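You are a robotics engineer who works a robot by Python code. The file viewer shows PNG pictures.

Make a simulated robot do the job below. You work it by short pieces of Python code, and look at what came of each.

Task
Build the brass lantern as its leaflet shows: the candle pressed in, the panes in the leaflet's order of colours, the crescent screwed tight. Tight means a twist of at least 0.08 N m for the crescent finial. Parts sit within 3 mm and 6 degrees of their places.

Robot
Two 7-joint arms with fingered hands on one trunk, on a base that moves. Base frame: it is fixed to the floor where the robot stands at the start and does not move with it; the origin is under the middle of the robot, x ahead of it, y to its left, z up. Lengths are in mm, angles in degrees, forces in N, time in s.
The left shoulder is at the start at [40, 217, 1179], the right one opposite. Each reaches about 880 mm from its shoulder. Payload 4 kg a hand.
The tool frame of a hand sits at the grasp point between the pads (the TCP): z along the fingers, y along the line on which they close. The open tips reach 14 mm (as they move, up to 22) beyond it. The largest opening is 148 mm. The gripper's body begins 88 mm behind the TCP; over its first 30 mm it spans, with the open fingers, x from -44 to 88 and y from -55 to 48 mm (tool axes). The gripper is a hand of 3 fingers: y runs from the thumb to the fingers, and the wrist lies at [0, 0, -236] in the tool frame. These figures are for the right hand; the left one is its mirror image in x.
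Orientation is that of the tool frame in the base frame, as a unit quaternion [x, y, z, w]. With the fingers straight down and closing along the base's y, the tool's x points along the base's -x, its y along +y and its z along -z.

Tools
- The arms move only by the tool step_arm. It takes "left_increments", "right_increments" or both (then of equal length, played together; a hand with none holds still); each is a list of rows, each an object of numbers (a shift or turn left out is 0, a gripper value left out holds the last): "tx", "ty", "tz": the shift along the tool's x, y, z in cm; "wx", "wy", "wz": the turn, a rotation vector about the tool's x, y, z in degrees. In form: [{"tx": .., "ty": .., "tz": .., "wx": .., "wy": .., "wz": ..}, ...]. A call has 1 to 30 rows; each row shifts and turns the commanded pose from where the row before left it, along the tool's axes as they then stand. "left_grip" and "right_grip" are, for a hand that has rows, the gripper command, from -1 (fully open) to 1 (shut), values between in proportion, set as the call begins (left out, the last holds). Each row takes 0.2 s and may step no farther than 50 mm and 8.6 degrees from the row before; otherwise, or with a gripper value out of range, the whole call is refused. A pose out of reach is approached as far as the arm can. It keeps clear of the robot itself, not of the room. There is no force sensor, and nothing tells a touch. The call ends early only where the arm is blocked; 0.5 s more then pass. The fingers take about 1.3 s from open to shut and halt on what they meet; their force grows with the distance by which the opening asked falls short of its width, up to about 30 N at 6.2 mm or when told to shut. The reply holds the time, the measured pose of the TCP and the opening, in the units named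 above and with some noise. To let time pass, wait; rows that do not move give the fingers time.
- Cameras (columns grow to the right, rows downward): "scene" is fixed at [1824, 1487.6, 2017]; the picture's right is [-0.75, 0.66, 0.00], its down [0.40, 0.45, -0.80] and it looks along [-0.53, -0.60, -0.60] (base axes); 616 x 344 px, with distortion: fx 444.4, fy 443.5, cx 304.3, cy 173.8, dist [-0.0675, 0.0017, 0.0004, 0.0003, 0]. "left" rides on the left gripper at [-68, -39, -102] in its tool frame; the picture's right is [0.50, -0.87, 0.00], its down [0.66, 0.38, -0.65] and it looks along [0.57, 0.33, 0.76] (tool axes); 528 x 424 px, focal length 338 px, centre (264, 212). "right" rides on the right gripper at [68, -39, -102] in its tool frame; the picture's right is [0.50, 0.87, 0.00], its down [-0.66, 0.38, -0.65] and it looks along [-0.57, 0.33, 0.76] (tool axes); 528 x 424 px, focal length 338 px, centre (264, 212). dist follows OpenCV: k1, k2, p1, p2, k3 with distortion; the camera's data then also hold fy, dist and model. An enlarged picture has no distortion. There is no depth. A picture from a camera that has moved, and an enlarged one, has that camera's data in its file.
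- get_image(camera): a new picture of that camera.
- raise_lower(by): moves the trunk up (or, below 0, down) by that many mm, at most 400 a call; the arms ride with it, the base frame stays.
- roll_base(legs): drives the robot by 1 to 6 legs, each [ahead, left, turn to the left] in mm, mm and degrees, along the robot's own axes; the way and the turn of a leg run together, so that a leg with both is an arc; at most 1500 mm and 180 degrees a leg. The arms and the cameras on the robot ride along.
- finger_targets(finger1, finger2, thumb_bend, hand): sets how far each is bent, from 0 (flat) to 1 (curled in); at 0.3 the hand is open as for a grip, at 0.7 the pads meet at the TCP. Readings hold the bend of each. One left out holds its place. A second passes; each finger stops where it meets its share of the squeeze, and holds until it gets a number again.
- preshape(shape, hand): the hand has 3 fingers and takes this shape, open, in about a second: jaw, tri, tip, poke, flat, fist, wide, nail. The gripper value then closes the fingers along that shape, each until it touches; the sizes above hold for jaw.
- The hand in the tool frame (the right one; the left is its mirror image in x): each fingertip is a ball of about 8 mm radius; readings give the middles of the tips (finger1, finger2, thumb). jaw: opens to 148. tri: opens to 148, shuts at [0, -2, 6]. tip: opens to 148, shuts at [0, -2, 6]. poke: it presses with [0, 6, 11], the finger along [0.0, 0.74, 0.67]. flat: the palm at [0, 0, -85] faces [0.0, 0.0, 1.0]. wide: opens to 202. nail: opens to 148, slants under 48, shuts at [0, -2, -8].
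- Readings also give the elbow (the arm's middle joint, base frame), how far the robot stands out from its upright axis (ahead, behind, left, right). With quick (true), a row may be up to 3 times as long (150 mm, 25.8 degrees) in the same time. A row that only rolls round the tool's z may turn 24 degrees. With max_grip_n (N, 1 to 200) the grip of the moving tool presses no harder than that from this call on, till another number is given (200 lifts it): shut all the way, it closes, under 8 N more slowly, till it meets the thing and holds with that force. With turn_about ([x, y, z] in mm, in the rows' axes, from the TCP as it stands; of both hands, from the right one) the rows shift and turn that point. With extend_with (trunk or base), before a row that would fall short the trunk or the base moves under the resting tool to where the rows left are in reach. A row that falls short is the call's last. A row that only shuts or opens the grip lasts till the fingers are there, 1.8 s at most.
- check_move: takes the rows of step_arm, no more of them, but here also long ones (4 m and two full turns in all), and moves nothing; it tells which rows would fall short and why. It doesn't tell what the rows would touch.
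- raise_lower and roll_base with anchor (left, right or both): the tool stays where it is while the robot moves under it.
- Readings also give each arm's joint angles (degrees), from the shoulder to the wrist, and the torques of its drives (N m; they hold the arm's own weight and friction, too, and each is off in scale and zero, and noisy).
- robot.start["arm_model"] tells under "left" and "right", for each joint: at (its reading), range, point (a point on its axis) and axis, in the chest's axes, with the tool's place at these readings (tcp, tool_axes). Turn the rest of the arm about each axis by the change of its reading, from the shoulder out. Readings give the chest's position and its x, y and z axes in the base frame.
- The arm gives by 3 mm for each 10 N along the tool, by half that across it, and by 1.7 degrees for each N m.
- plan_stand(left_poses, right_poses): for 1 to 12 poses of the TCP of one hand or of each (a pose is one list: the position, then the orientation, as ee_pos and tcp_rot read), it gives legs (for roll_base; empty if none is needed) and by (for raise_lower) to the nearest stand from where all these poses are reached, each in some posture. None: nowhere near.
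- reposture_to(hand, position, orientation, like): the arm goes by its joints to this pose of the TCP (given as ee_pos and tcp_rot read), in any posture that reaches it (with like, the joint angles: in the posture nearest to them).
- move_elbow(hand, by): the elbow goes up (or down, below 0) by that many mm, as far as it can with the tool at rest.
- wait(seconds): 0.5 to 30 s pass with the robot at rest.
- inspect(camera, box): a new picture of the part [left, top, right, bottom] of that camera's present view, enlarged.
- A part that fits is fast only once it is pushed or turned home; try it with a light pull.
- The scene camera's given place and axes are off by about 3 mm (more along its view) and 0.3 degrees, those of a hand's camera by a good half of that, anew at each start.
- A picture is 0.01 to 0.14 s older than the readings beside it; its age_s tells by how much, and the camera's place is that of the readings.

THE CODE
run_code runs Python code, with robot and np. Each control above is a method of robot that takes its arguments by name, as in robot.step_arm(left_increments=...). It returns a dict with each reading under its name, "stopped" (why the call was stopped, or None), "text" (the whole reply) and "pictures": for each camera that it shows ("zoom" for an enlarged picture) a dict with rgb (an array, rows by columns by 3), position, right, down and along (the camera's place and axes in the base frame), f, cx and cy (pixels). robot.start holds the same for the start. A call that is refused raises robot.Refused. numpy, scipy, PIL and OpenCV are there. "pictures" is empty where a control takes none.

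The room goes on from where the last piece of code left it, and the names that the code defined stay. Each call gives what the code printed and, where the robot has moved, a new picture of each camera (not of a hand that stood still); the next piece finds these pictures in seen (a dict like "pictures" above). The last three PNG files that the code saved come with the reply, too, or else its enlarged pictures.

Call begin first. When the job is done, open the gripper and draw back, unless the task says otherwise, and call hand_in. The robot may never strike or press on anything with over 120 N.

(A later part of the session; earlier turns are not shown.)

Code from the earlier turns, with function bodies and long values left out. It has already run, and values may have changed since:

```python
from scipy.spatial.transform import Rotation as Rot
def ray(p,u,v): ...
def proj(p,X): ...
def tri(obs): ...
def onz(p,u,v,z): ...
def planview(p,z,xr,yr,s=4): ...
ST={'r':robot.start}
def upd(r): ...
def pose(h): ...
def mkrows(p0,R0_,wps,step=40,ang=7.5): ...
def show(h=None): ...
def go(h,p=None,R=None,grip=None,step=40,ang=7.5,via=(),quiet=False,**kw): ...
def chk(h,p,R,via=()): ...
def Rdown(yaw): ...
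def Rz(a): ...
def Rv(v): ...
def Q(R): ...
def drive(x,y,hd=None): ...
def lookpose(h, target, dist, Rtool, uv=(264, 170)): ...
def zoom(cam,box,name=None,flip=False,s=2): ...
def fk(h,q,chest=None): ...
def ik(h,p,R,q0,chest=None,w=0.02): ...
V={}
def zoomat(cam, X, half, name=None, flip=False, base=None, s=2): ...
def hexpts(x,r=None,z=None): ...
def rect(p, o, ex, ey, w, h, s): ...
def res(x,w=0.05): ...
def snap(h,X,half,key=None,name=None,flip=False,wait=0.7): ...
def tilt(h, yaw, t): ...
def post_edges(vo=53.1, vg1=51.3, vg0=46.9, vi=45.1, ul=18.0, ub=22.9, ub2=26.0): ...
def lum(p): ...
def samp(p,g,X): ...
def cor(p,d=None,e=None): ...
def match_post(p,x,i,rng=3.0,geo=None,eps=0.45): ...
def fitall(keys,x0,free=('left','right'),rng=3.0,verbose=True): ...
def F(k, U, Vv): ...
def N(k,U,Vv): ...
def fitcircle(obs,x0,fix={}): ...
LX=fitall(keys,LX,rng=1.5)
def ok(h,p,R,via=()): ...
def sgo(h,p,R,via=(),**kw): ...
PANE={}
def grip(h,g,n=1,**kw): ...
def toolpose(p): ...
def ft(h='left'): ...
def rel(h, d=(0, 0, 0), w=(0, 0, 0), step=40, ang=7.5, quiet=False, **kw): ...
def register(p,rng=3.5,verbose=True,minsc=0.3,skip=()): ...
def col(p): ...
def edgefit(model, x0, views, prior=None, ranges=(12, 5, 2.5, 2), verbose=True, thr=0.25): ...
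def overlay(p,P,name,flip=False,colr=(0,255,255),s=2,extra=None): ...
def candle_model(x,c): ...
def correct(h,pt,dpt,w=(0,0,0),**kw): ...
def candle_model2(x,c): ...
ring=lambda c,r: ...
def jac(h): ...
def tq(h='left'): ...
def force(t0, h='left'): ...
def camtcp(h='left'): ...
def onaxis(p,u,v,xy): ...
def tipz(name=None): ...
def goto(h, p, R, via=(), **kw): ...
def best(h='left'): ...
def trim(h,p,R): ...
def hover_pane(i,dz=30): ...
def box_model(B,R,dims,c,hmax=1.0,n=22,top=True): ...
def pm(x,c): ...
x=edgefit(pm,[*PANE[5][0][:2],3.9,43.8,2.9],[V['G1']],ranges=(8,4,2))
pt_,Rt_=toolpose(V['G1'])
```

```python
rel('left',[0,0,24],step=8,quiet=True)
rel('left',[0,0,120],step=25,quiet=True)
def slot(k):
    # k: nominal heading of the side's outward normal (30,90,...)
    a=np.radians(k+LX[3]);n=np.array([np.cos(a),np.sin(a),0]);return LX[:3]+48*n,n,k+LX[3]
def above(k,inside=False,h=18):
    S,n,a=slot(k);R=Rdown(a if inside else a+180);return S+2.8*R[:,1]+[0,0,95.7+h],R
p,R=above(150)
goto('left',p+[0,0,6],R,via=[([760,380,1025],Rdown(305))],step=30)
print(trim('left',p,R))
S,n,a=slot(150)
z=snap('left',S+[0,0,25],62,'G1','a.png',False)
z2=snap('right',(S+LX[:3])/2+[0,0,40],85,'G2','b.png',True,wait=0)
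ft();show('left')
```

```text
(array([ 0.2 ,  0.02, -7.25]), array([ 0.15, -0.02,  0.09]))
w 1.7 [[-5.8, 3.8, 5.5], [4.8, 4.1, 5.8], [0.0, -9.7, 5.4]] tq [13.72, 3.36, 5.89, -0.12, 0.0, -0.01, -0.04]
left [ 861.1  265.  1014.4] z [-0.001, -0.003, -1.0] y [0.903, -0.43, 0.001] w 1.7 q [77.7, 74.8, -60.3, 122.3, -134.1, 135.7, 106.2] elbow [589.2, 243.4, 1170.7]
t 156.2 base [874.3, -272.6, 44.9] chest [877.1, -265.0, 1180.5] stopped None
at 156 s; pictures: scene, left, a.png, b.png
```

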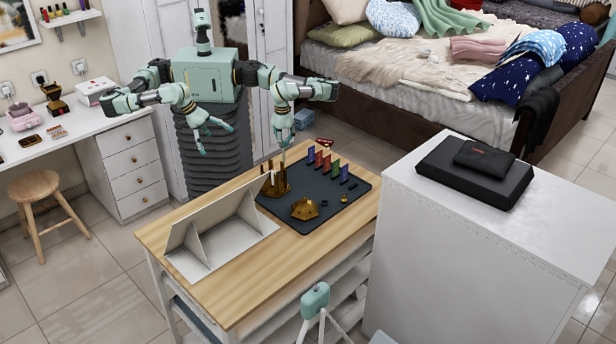

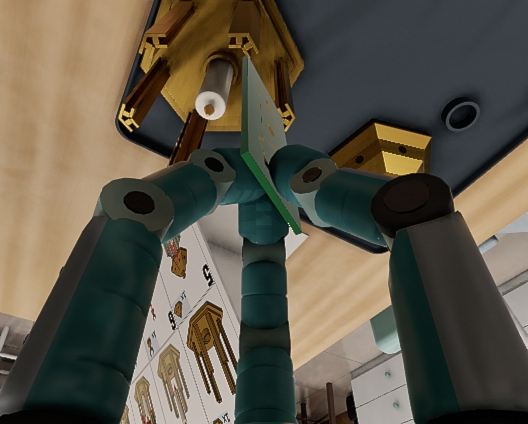

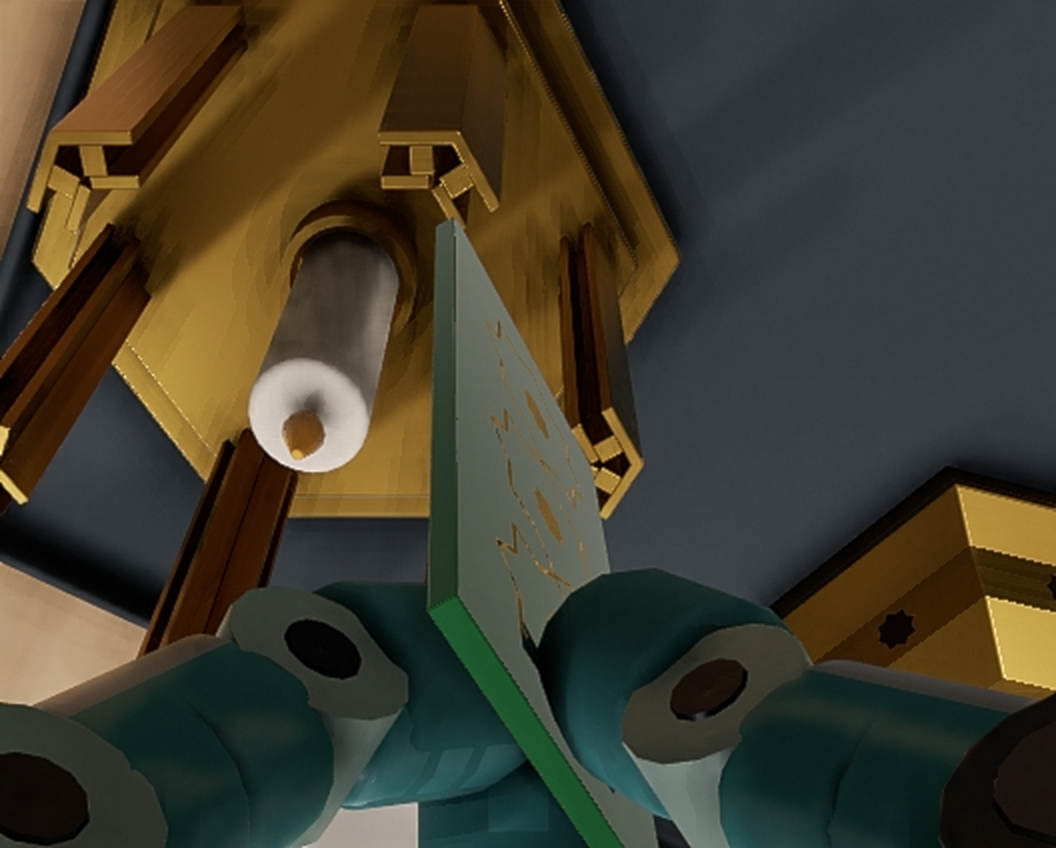

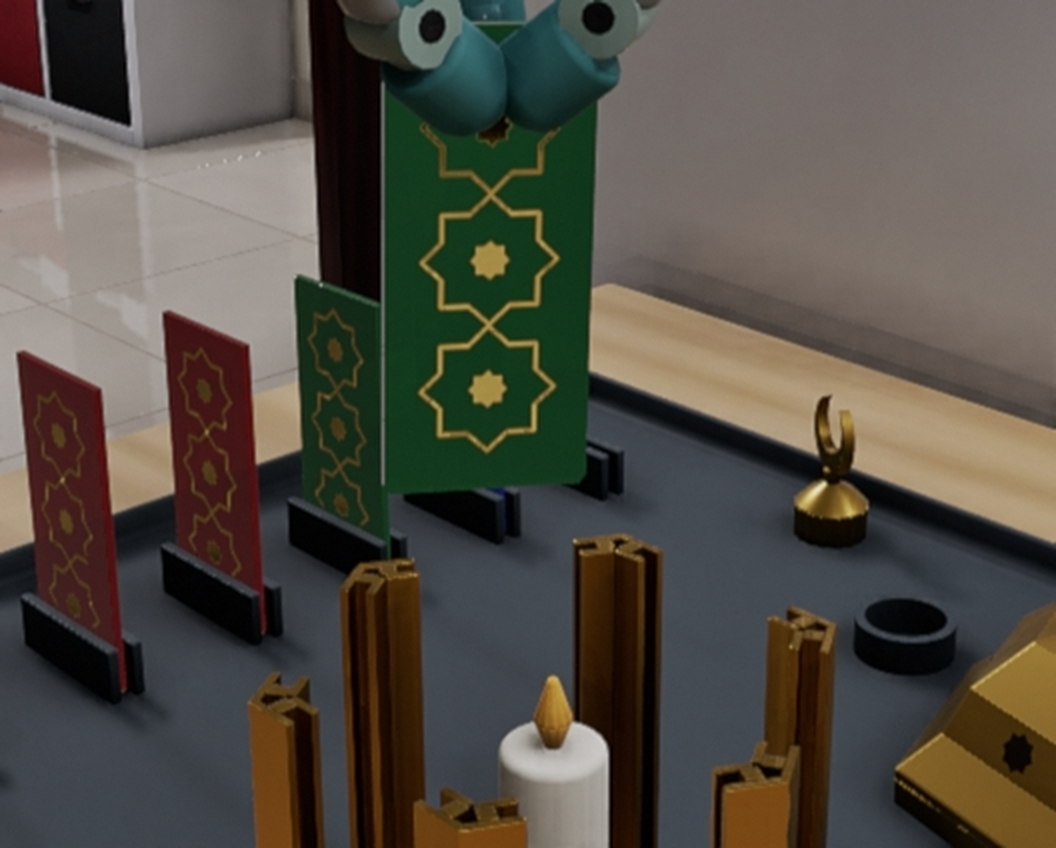

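```python
PD=np.array([44,3.0,98.0])
def slotR(k):
    S,n,a=slot(k);zz=np.array([0,0,1.]);return S,np.stack([np.cross(n,zz),n,zz],1)
def panepose(k,x):
    S,Rs=slotR(k);return S+Rs@x[:3],Rs@Rv(x[3:6])
def fitpane(k,x0,views,ranges=(10,5,2.5,2),draw=True):
    def model(x,c):
        B,R=panepose(k,x)
        return box_model(B,R,PD,c,hmax=0.8,top=(c['cam']=='left'))
    x=edgefit(model,x0,views,ranges=ranges)
    if draw:
        S,Rs=slotR(k);ex=[S+Rs@np.array([su*u,v,0]) for su in(1,-1) for u,v in[(18,2),(18,-2),(22.5,2),(22.5,-2)]]
        for p,nm in zip(views,['a.png','b.png']):overlay(p,model(x,cor(p))[0],nm,p['cam']=='right',extra=ex)
    return x
def initpane(k,p,inh=(0,-2.8,95.7)):
    pt_,Rt_=toolpose(p);S,Rs=slotR(k);return np.r_[Rs.T@(pt_+Rt_@np.array(inh)-S),0,0,0]
register(V['G1']);register(V['G2'])
x0=initpane(150,V['G1']);print(x0)
xp=fitpane(150,x0,[V['G1'],V['G2']])
```

```text
reg left [ 0.34 -0.61 -0.25 -0.02 -0.02 -0.04] [(2, 0.64), (3, 0.72), (4, 0.62)] 0.05
reg right [ 0.56 -0.52  0.18 -0.01  0.09  0.05] [(0, 0.36), (1, 0.39), (2, 0.32), (3, 0.38)] 0.06
[ 0.61  0.99 18.51  0.    0.    0.  ]
fit [-3.18 -1.34 18.28 -1.42  2.03 -2.23] med res 0.053 n [113, 90] of [141, 91]
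at 156 s; pictures: a.png, b.png
```

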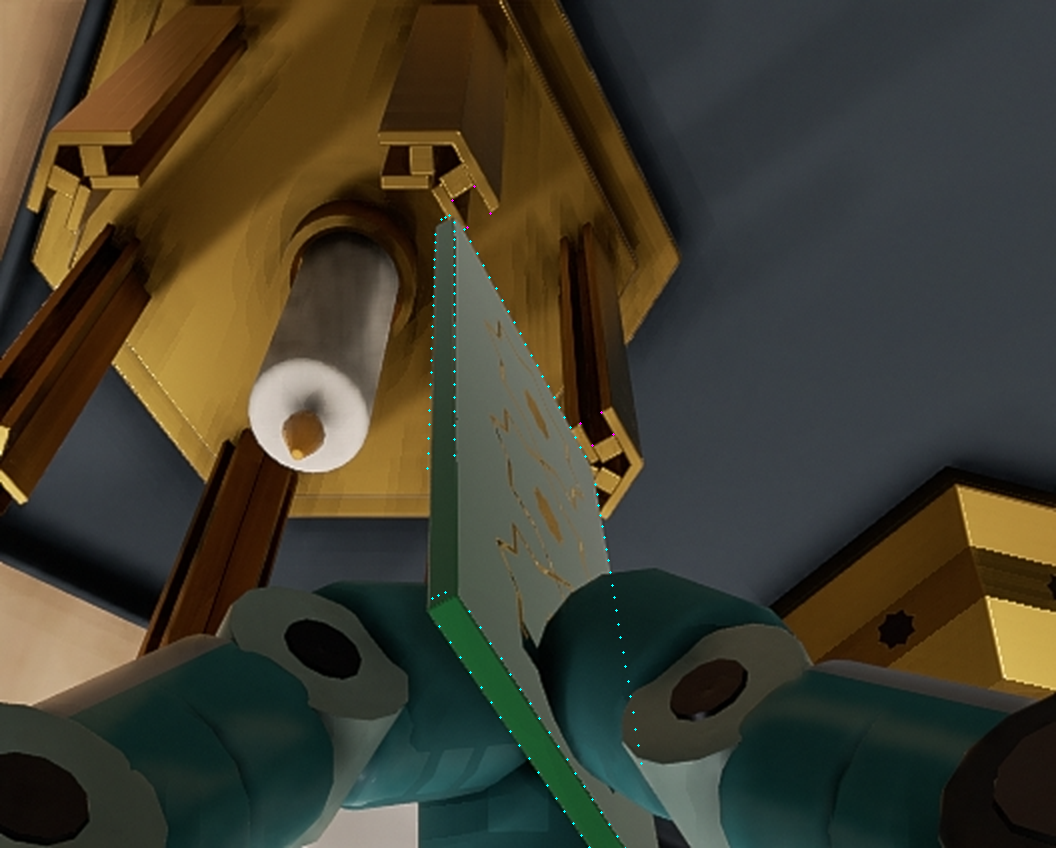

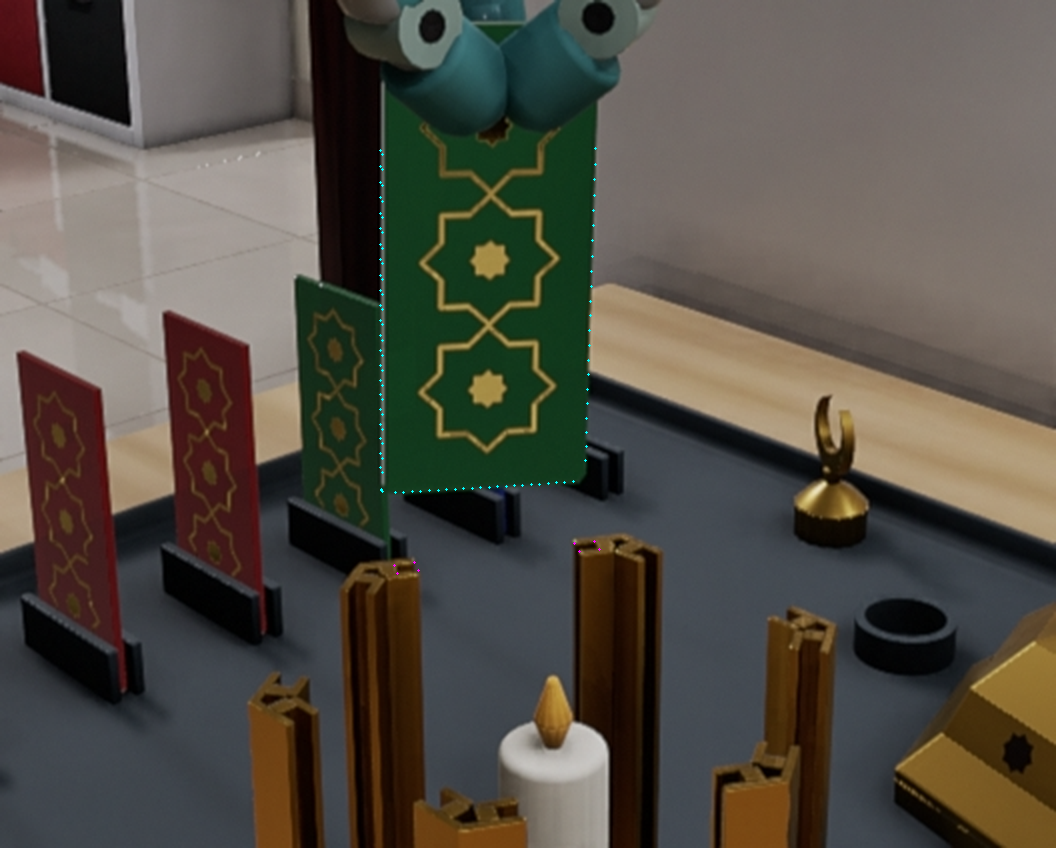

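```python
def model(x,c):
    B,R=panepose(150,x);return box_model(B,R,[x[7],3,x[6]],c,hmax=0.8,top=(c['cam']=='left'))
for H0 in (99,100,101):
    x=edgefit(model,np.r_[xp,H0,44],[V['G1'],V['G2']],ranges=(6,4,2.5,2))
overlay(V['G1'],model(x,cor(V['G1']))[0],'a.png')
```

```text
fit [-3.17 -1.44 17.88 -1.73  2.01 -2.08 99.9  43.98] med res 0.049 n [114, 89] of [141, 91]
fit [-3.17 -1.43 17.92 -1.72  2.01 -2.09 99.85 43.97] med res 0.056 n [114, 89] of [141, 91]
fit [-3.17 -1.43 17.92 -1.72  2.01 -2.1  99.85 43.97] med res 0.052 n [114, 89] of [141, 91]
at 156 s; pictures: a.png
```

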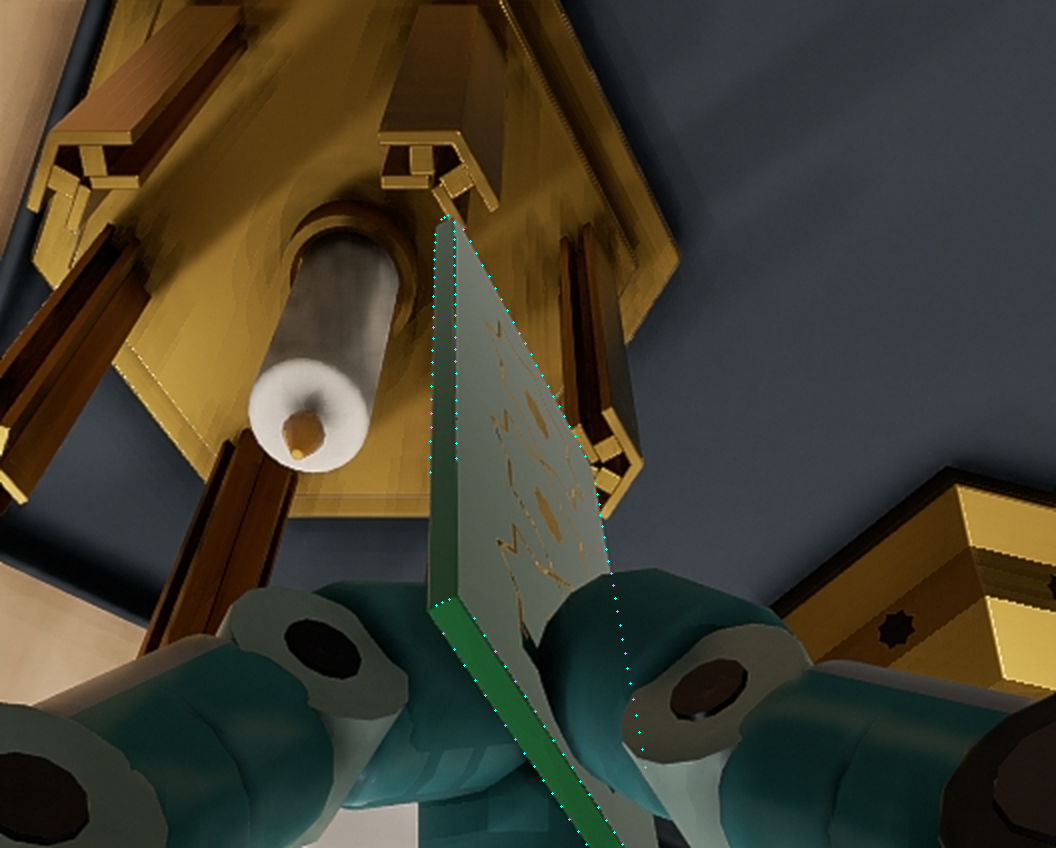

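```python
PD=np.array([44,3.0,100.0]);xp=x[:6].copy()
def align(k,x,h,gain=1.0):
    S,Rs=slotR(k);B,R=panepose(k,x)
    w=np.degrees(Rot.from_matrix(Rs@R.T).as_rotvec())*gain
    correct('left',B,Rs@np.array([-x[0],-x[1],h-x[2]]),w,quiet=True,step=8)
def look(k,x0,draw=True,ranges=(8,4,2.5,2)):
    S,n,a=slot(k)
    z=snap('left',(3*S+LX[:3])/4+[0,0,25],66,'G1',None,False)
    z2=snap('right',(S+LX[:3])/2+[0,0,32],85,'G2',None,True,wait=0)
    register(z);register(z2)
    return fitpane(k,x0,[z,z2],ranges=ranges,draw=draw)
align(150,xp,5)
xp=look(150,np.r_[0,0,5,0,0,0])
```

```text
reg left [ 0.18  0.19  0.3   0.03 -0.02  0.1 ] [(2, 0.34), (3, 0.68), (4, 0.62), (5, 0.96)] 0.09
reg right [ 0.67 -0.45  0.04 -0.01  0.11  0.06] [(0, 0.35), (1, 0.39), (2, 0.32), (3, 0.38)] 0.1
fit [ 0.15  0.49  3.72  0.16 -0.33  0.17] med res 0.091 n [129, 91] of [141, 91]
at 158 s; pictures: scene, left, a.png, b.png
```

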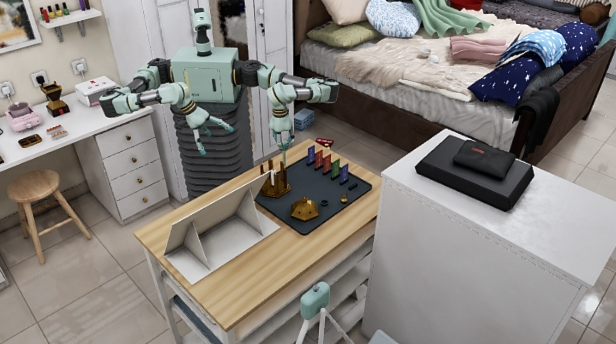

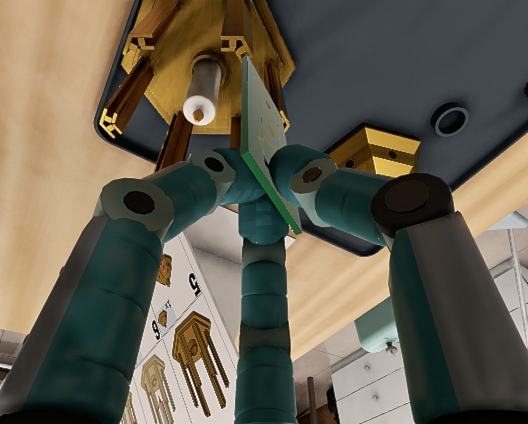

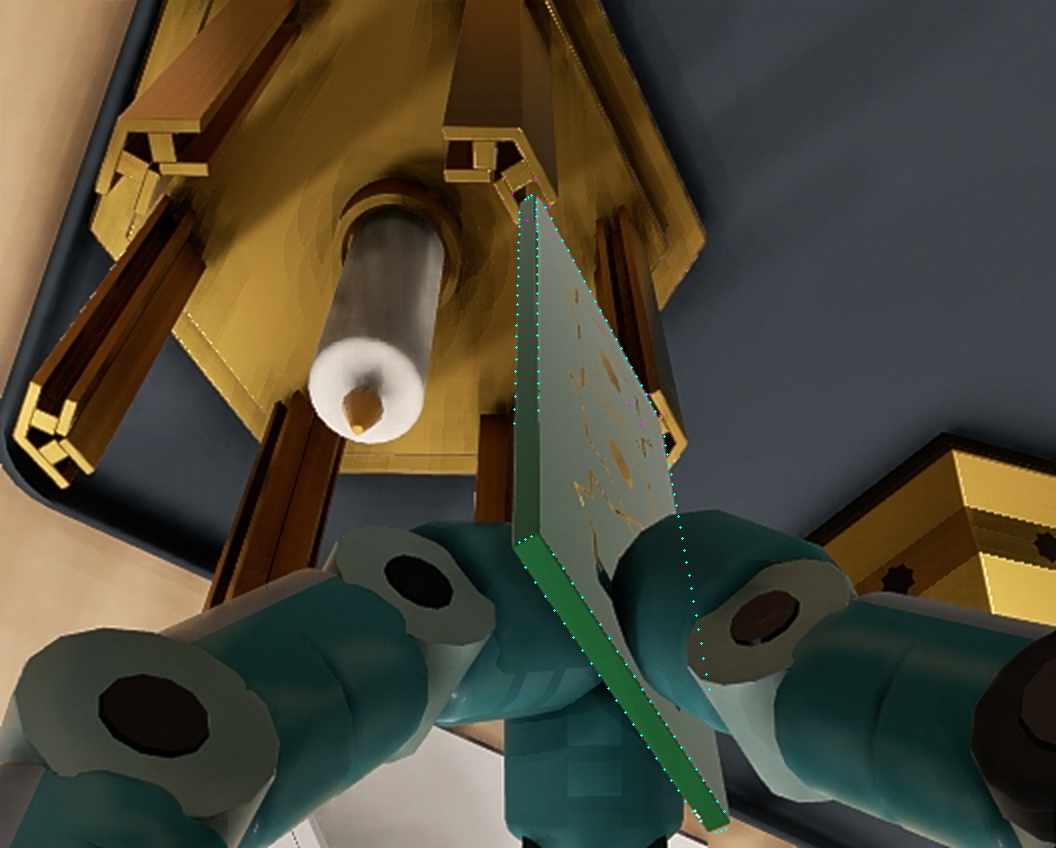

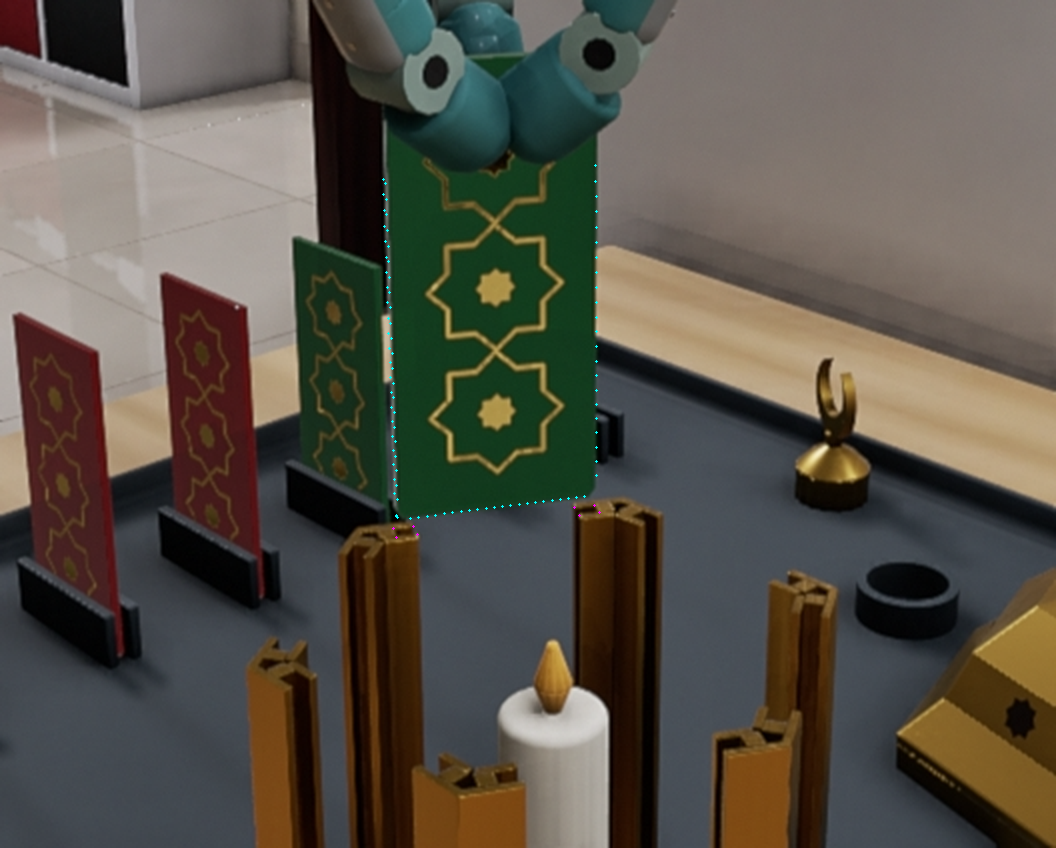

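```python
def look(k,x0,draw=True,ranges=(8,4,2.5,2),inside=False):
    S,n,a=slot(k);i=(k-30)//60
    z=snap('left',(3*S+LX[:3])/4+[0,0,25],66,'G1',None,False)
    z2=snap('right',(S+LX[:3])/2+[0,0,32],85,'G2',None,True,wait=0)
    register(z,minsc=0.42,skip=((i+1)%6,) if inside else (i,(i-1)%6));register(z2)
    return fitpane(k,x0,[z,z2],ranges=ranges,draw=draw)
register(V['G1'],minsc=0.42,skip=(1,2));xp=fitpane(150,xp,[V['G1'],V['G2']],ranges=(4,2.5,2),draw=False)
align(150,xp,2)
xp=look(150,np.r_[0,0,2,0,0,0],draw=False)
t0=tq()
if max(abs(xp[0]),abs(xp[1]))<0.45:
    align(150,xp,-5)
    xp=look(150,np.r_[0,0,-5,0,0,0]);print(force(t0))
```

```text
reg left [ 0.13  0.3   0.38 -0.01 -0.02  0.11] [(3, 0.68), (4, 0.62), (5, 0.96)] 0.06
fit [ 0.14  0.55  3.69  0.16 -0.3   0.19] med res 0.09 n [129, 91] of [141, 91]
reg left [-0.36 -0.4   0.74 -0.04  0.02 -0.05] [(3, 0.67), (4, 0.62), (5, 0.95)] 0.07
reg right [ 0.81 -0.47  0.17 -0.02  0.12  0.06] [(0, 0.34), (1, 0.38), (2, 0.31), (3, 0.36)] 0.1
fit [ 0.15 -0.18  2.68  0.19 -0.22  0.17] med res 0.08 n [127, 89] of [141, 91]
reg left [-0.55  0.17  0.36 -0.01  0.02 -0.04] [(3, 0.64), (4, 0.6), (5, 0.95)] 0.06
reg right [ 0.37 -0.43  0.25 -0.02  0.08  0.03] [(0, 0.35), (1, 0.41), (3, 0.35)] 0.03
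fit [ 0.72 -0.38 -4.98  0.32  0.15  0.1 ] med res 0.086 n [128, 83] of [141, 91]
[-0.49  0.46  0.43]
at 160 s; pictures: scene, left, a.png, b.png
```

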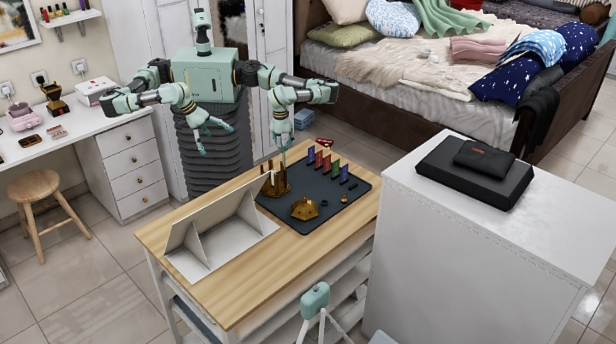

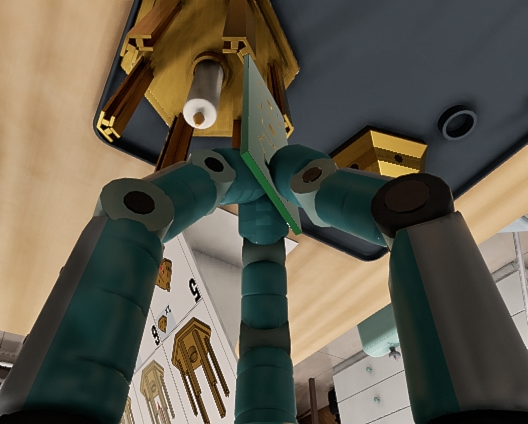

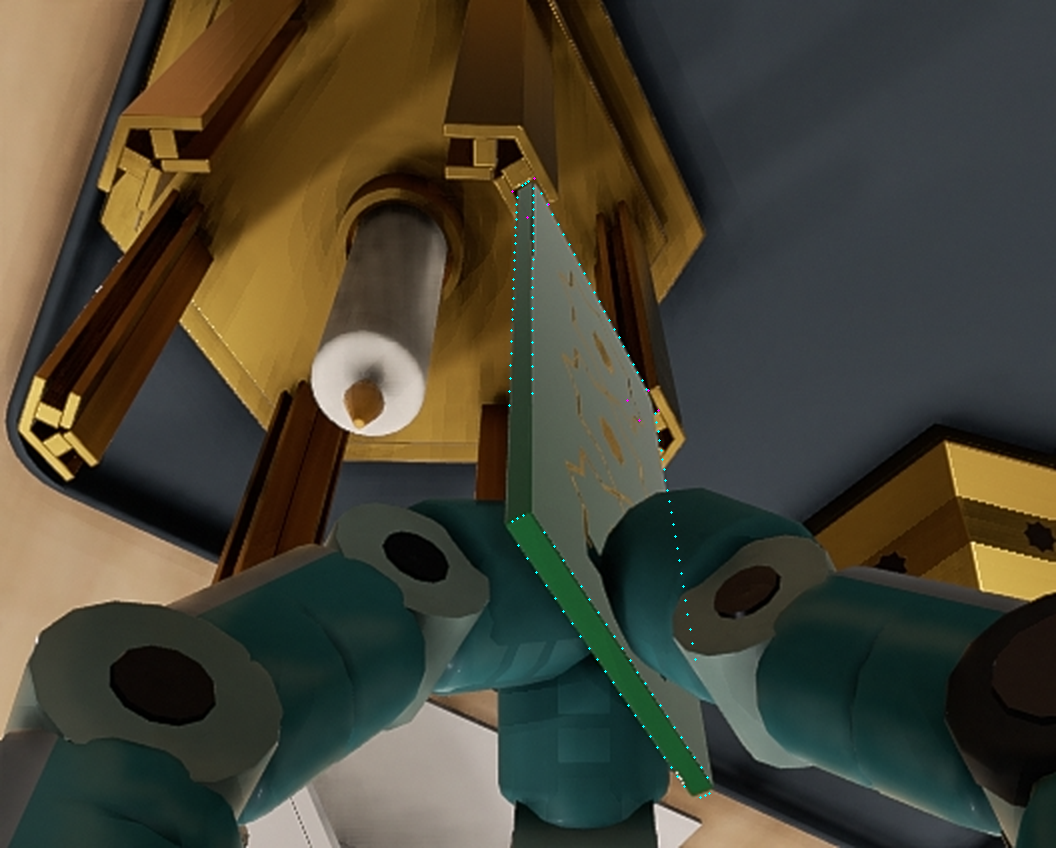

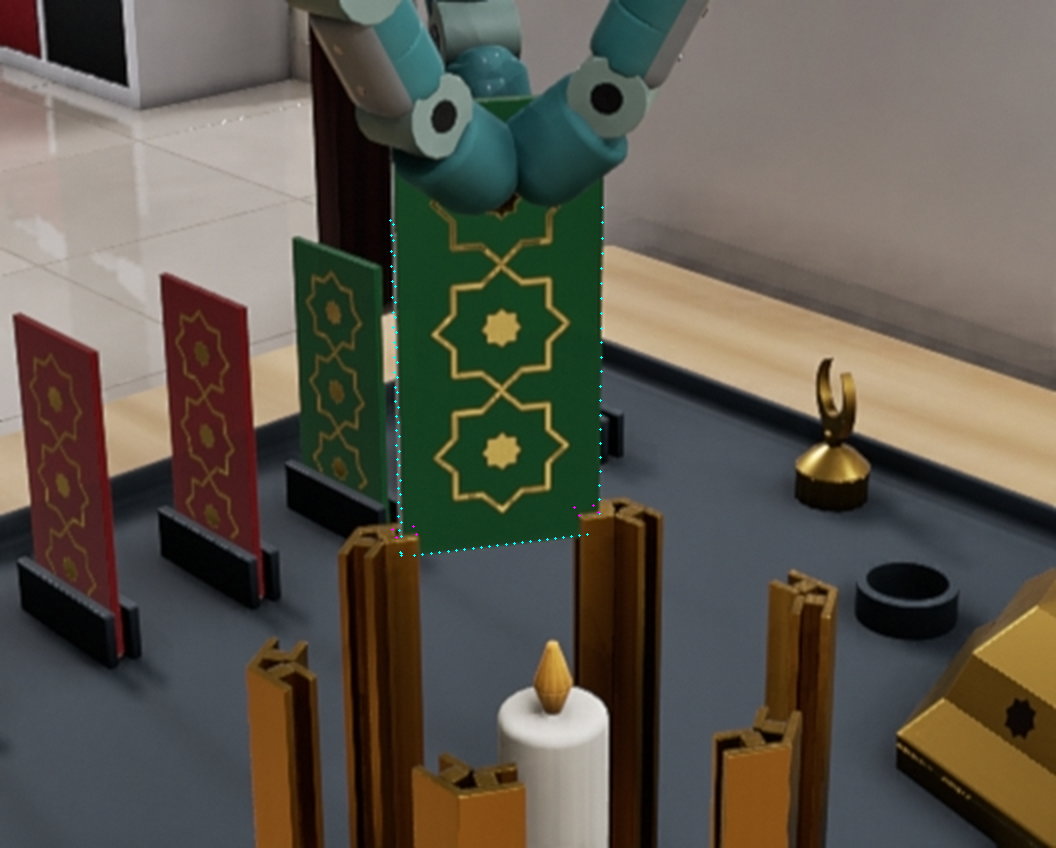

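```python
S,Rs=slotR(150)
rel('left',Rs@np.array([-0.6,0.2,-15]),step=5,quiet=True);print(force(t0))
for i in range(3):
    t1=tq();rel('left',[0,0,-20],step=5,quiet=True);F_=force(t1);print(best()[0],F_,force(t0))
    if F_[2]<-6:break
z=snap('left',S+[0,0,0],62,'G1','a.png',False)
z2=snap('right',(S+LX[:3])/2+[0,0,-20],85,'G2','b.png',True,wait=0)
register(z);register(z2)
```

```text
[-0.44  0.41 -1.46]
[862.77 264.78 956.58] [-0.38  0.33  0.9 ] [-0.78  0.71 -0.49]
[861.55 263.86 936.7 ] [-0.13 -0.45  0.91] [-0.84  0.23  0.5 ]
[861.34 263.52 916.05] [-0.24  0.42  0.06] [-1.03  0.62  0.74]
reg left [ 0.71 -0.33  0.51  0.   -0.04 -0.03] [(1, 0.36)] 0.01
reg right [-0.31 -0.25  0.1  -0.    0.02  0.03] [(0, 0.34), (1, 0.43)] 0.01
at 166 s; pictures: scene, left, a.png, b.png
```

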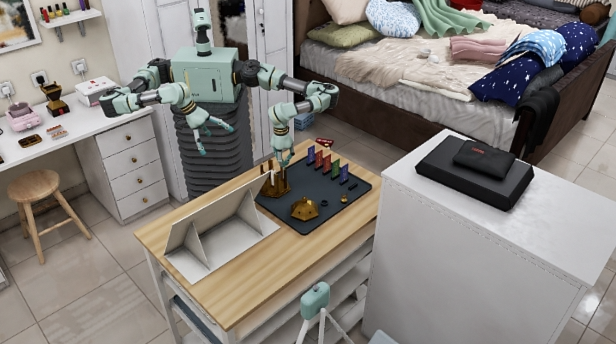

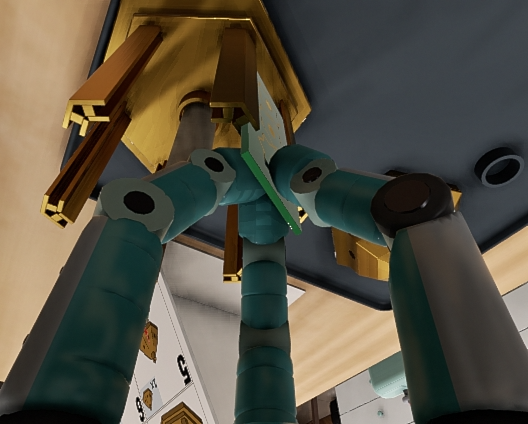

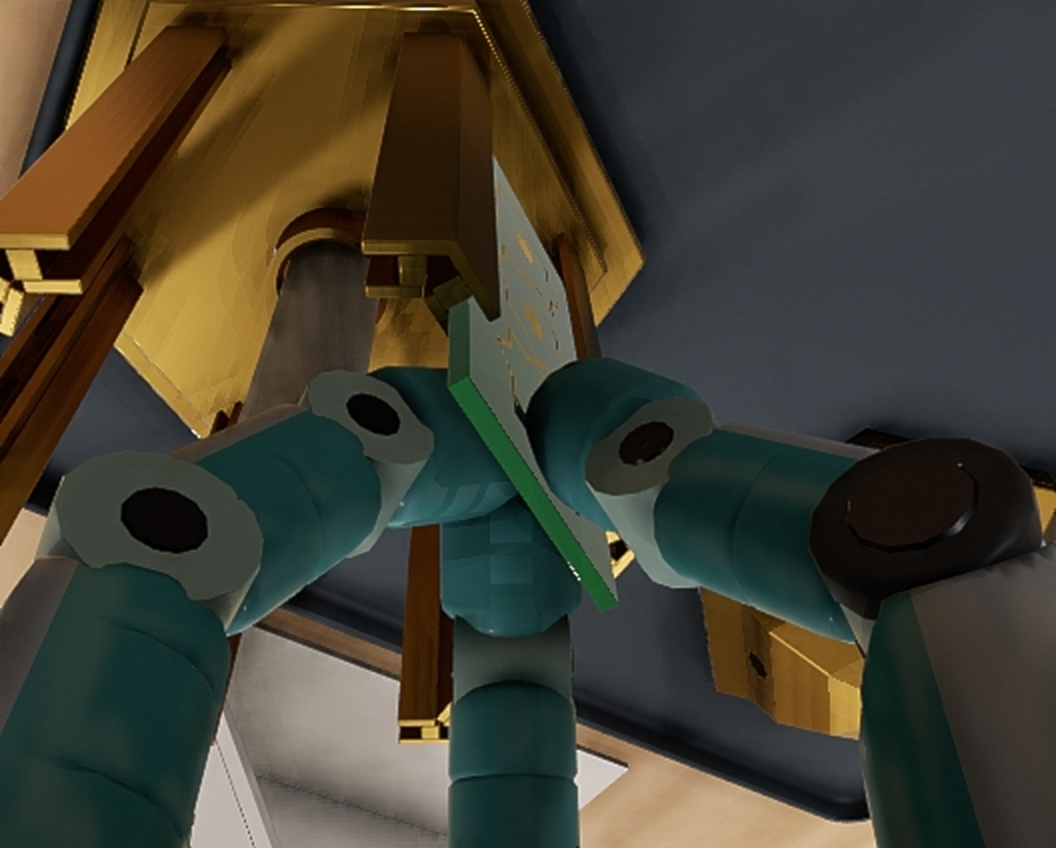

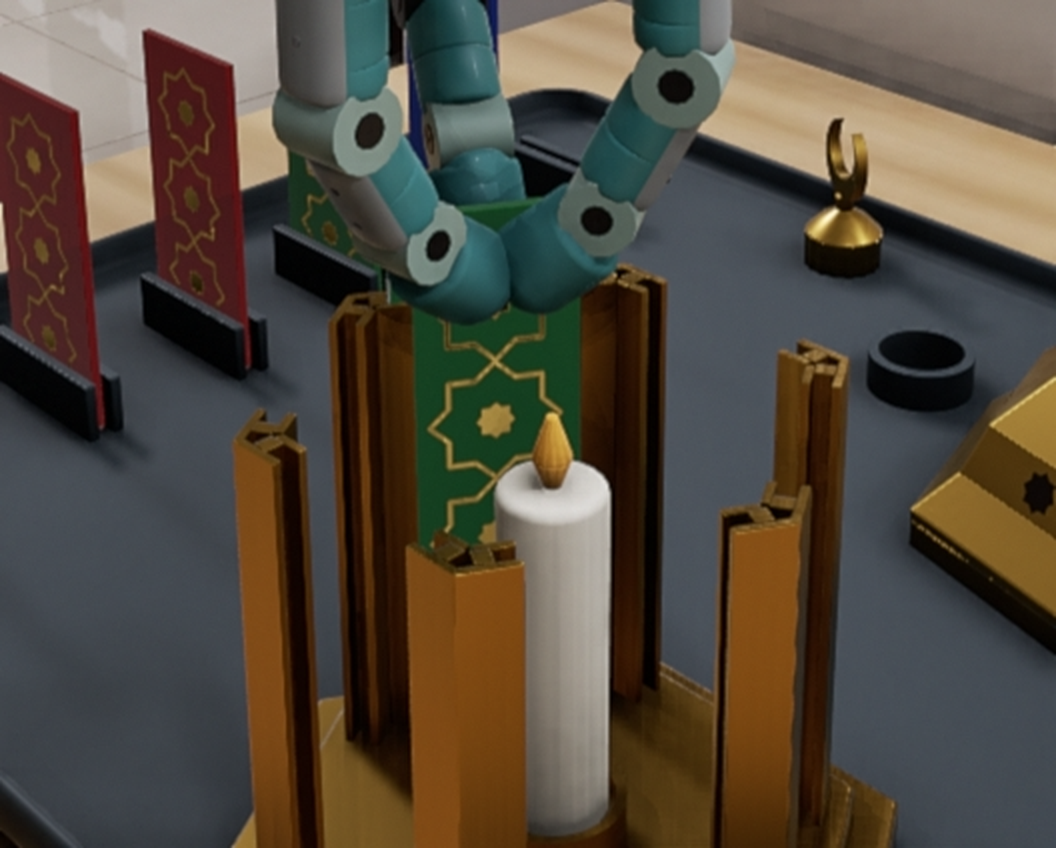

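```python
t1=tq()
for i in range(4):
    rel('left',[0,0,-2.5],quiet=True);F_=force(t1);print(best()[0],F_)
    if F_[2]<-3:
        rel('left',[0,0,3],quiet=True);break
z2=snap('right',S+[0,0,0],45,'G2','c.png',True,wait=0)
grip('left',0.87)
rel('left',[0,0,25],step=8,quiet=True)
z=snap('left',S+[0,0,-10],62,'G1','a.png',False)
z2=snap('right',(S+LX[:3])/2+[0,0,-30],85,'G2','b.png',True,wait=0)
```

```text
[861.56 264.67 913.42] [ 0.5   0.33 -2.42]
[861.09 264.26 912.47] [ 0.66  0.61 -2.7 ]
[862.06 264.6  909.02] [ 0.61  0.43 -2.61]
[860.94 264.6  907.65] [-0.09  0.66 -3.2 ]
w 9.7 [[-9.7, 5.9, 4.2], [9.7, 5.6, 5.1], [-0.1, -12.0, 6.0]] [0.69, 0.68, 0.67] None
at 172 s; pictures: scene, left, c.png, a.png, b.png
```

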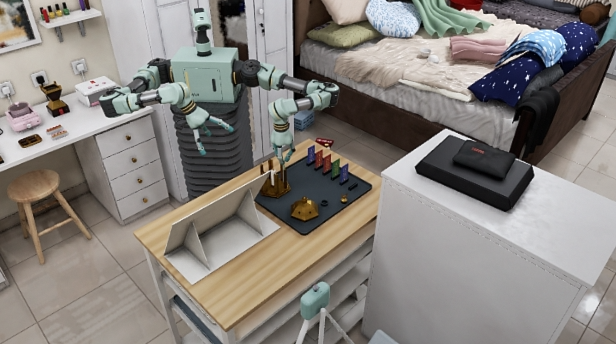

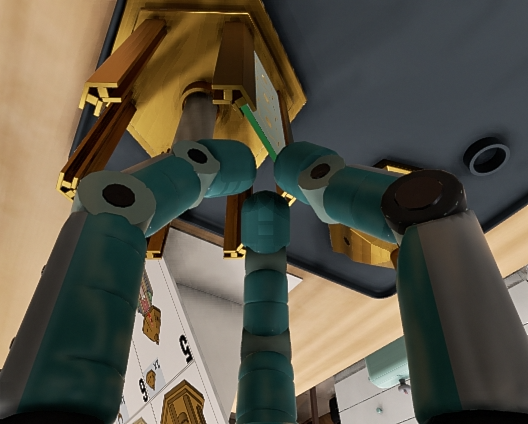

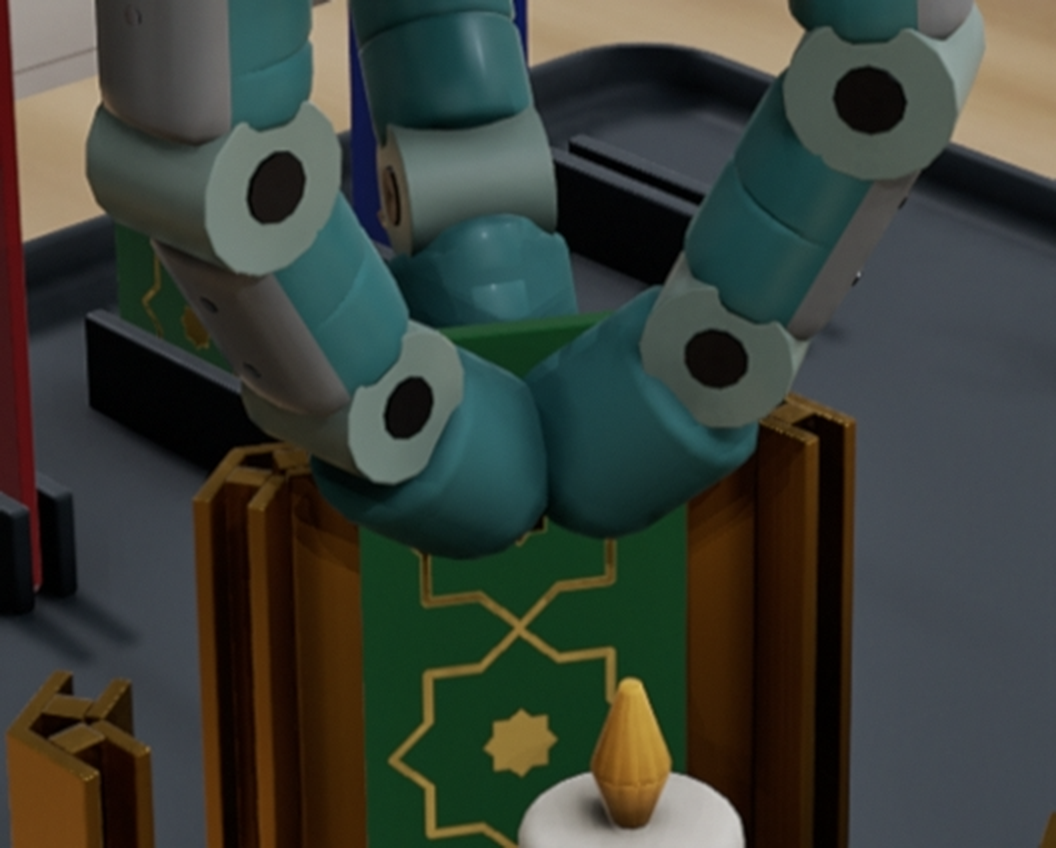

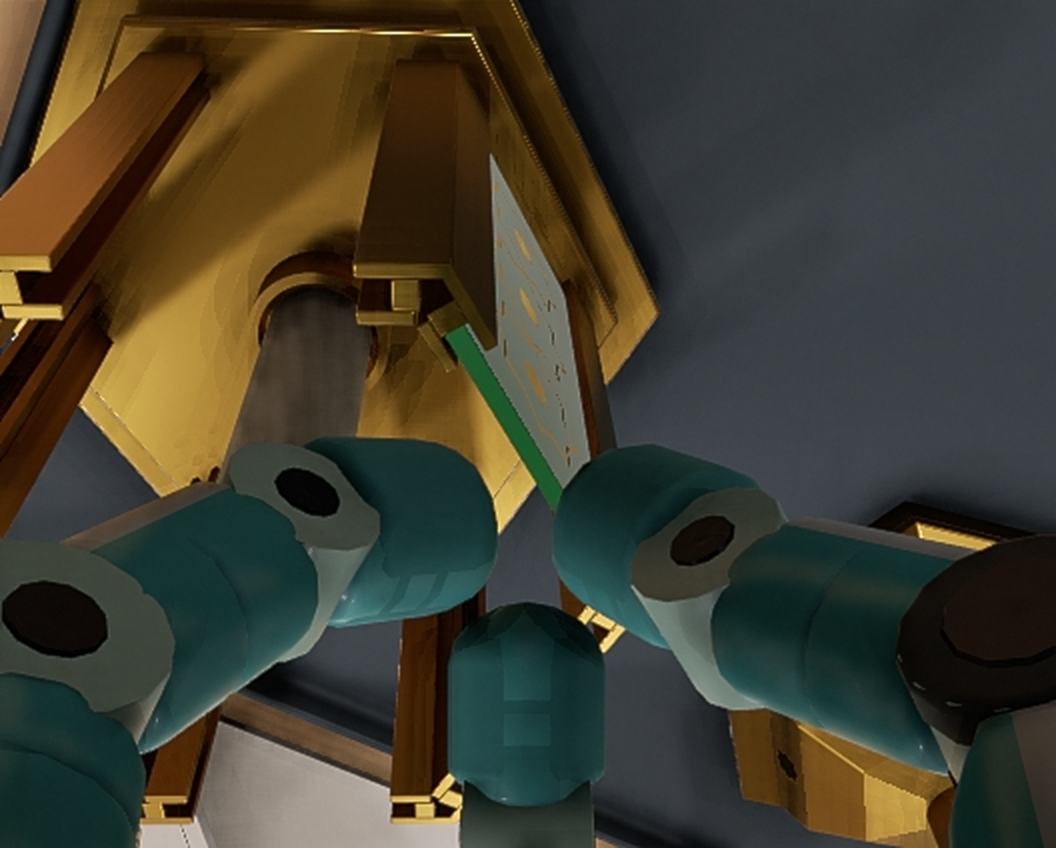

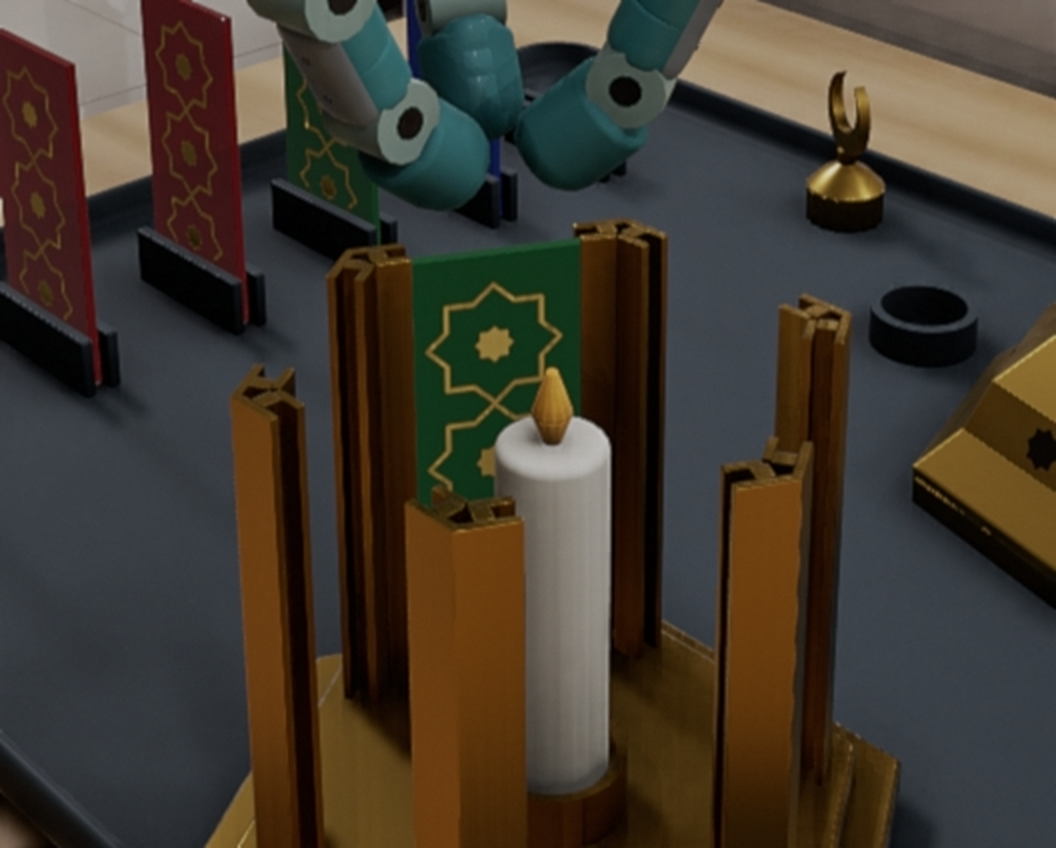

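```python
def pick_pane(i):
    pp,Rp=hover_pane(i)
    z=snap('left',PANE[i][0]-[0,0,10],45,'G1',None,False)
    def pm(x,c):return box_model(np.r_[x[:2],783.2],Rz(x[2]),PD,c,n=22)
    x=edgefit(pm,[*PANE[i][0][:2],3.9],[z],ranges=(10,5,2))
    overlay(z,pm(x,cor(z))[0],'c.png')
    pt_,Rt_=toolpose(z);t=Rt_.T@(np.r_[x[:2],883.2]-pt_);print('pane top in tool',t)
    assert abs(t[0])<3 and abs(t[1]+3)<3 and abs(t[2]-27.5)<3
    rel('left',Rt_@np.array([t[0],t[1]+3.0,t[2]+2.2]),step=8,quiet=True)
    grip('left',0.78)
    grip('left',1.0,max_grip_n=15)
    upd(robot.wait(seconds=0.5));ft()
    assert ST['r']['left_width']>0.6
def carry(k,via,inside=False):
    rel('left',[0,0,24],step=8,quiet=True)
    rel('left',[0,0,122],step=25,quiet=True)
    p,R=above(k,inside,h=19)
    goto('left',p+[0,0,6],R,via=via,step=30)
    print(trim('left',p,R))
rel('left',[0,0,35],quiet=True)
pick_pane(2)
z=snap('left',PANE[2][0]-[0,0,15],55,'G1','a.png',False,wait=0)
```

```text
trim [-4.04 -1.18 -2.08] [ 0.13 -0.39  0.1 ]
fit [649.01 317.49   7.81] med res 0.071 n [74] of [141]
pane top in tool [ 2.51 -0.94 27.67]
w 17.0 [[-6.9, 4.8, 1.5], [5.7, 4.2, 2.1], [-0.3, -11.0, 3.2]] [0.71, 0.72, 0.66] None
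w 13.9 [[-5.7, 4.1, 1.1], [5.5, 4.1, 2.0], [0.2, -10.3, 2.8]] [0.72, 0.72, 0.66] None
w 13.6 [[-5.7, 4.1, 1.1], [6.3, 3.1, 1.8], [0.2, -11.4, 2.6]] tq [2.71, 10.19, 6.25, 0.15, -0.02, -0.07, -0.03]
at 182 s; pictures: scene, left, c.png, a.png
```

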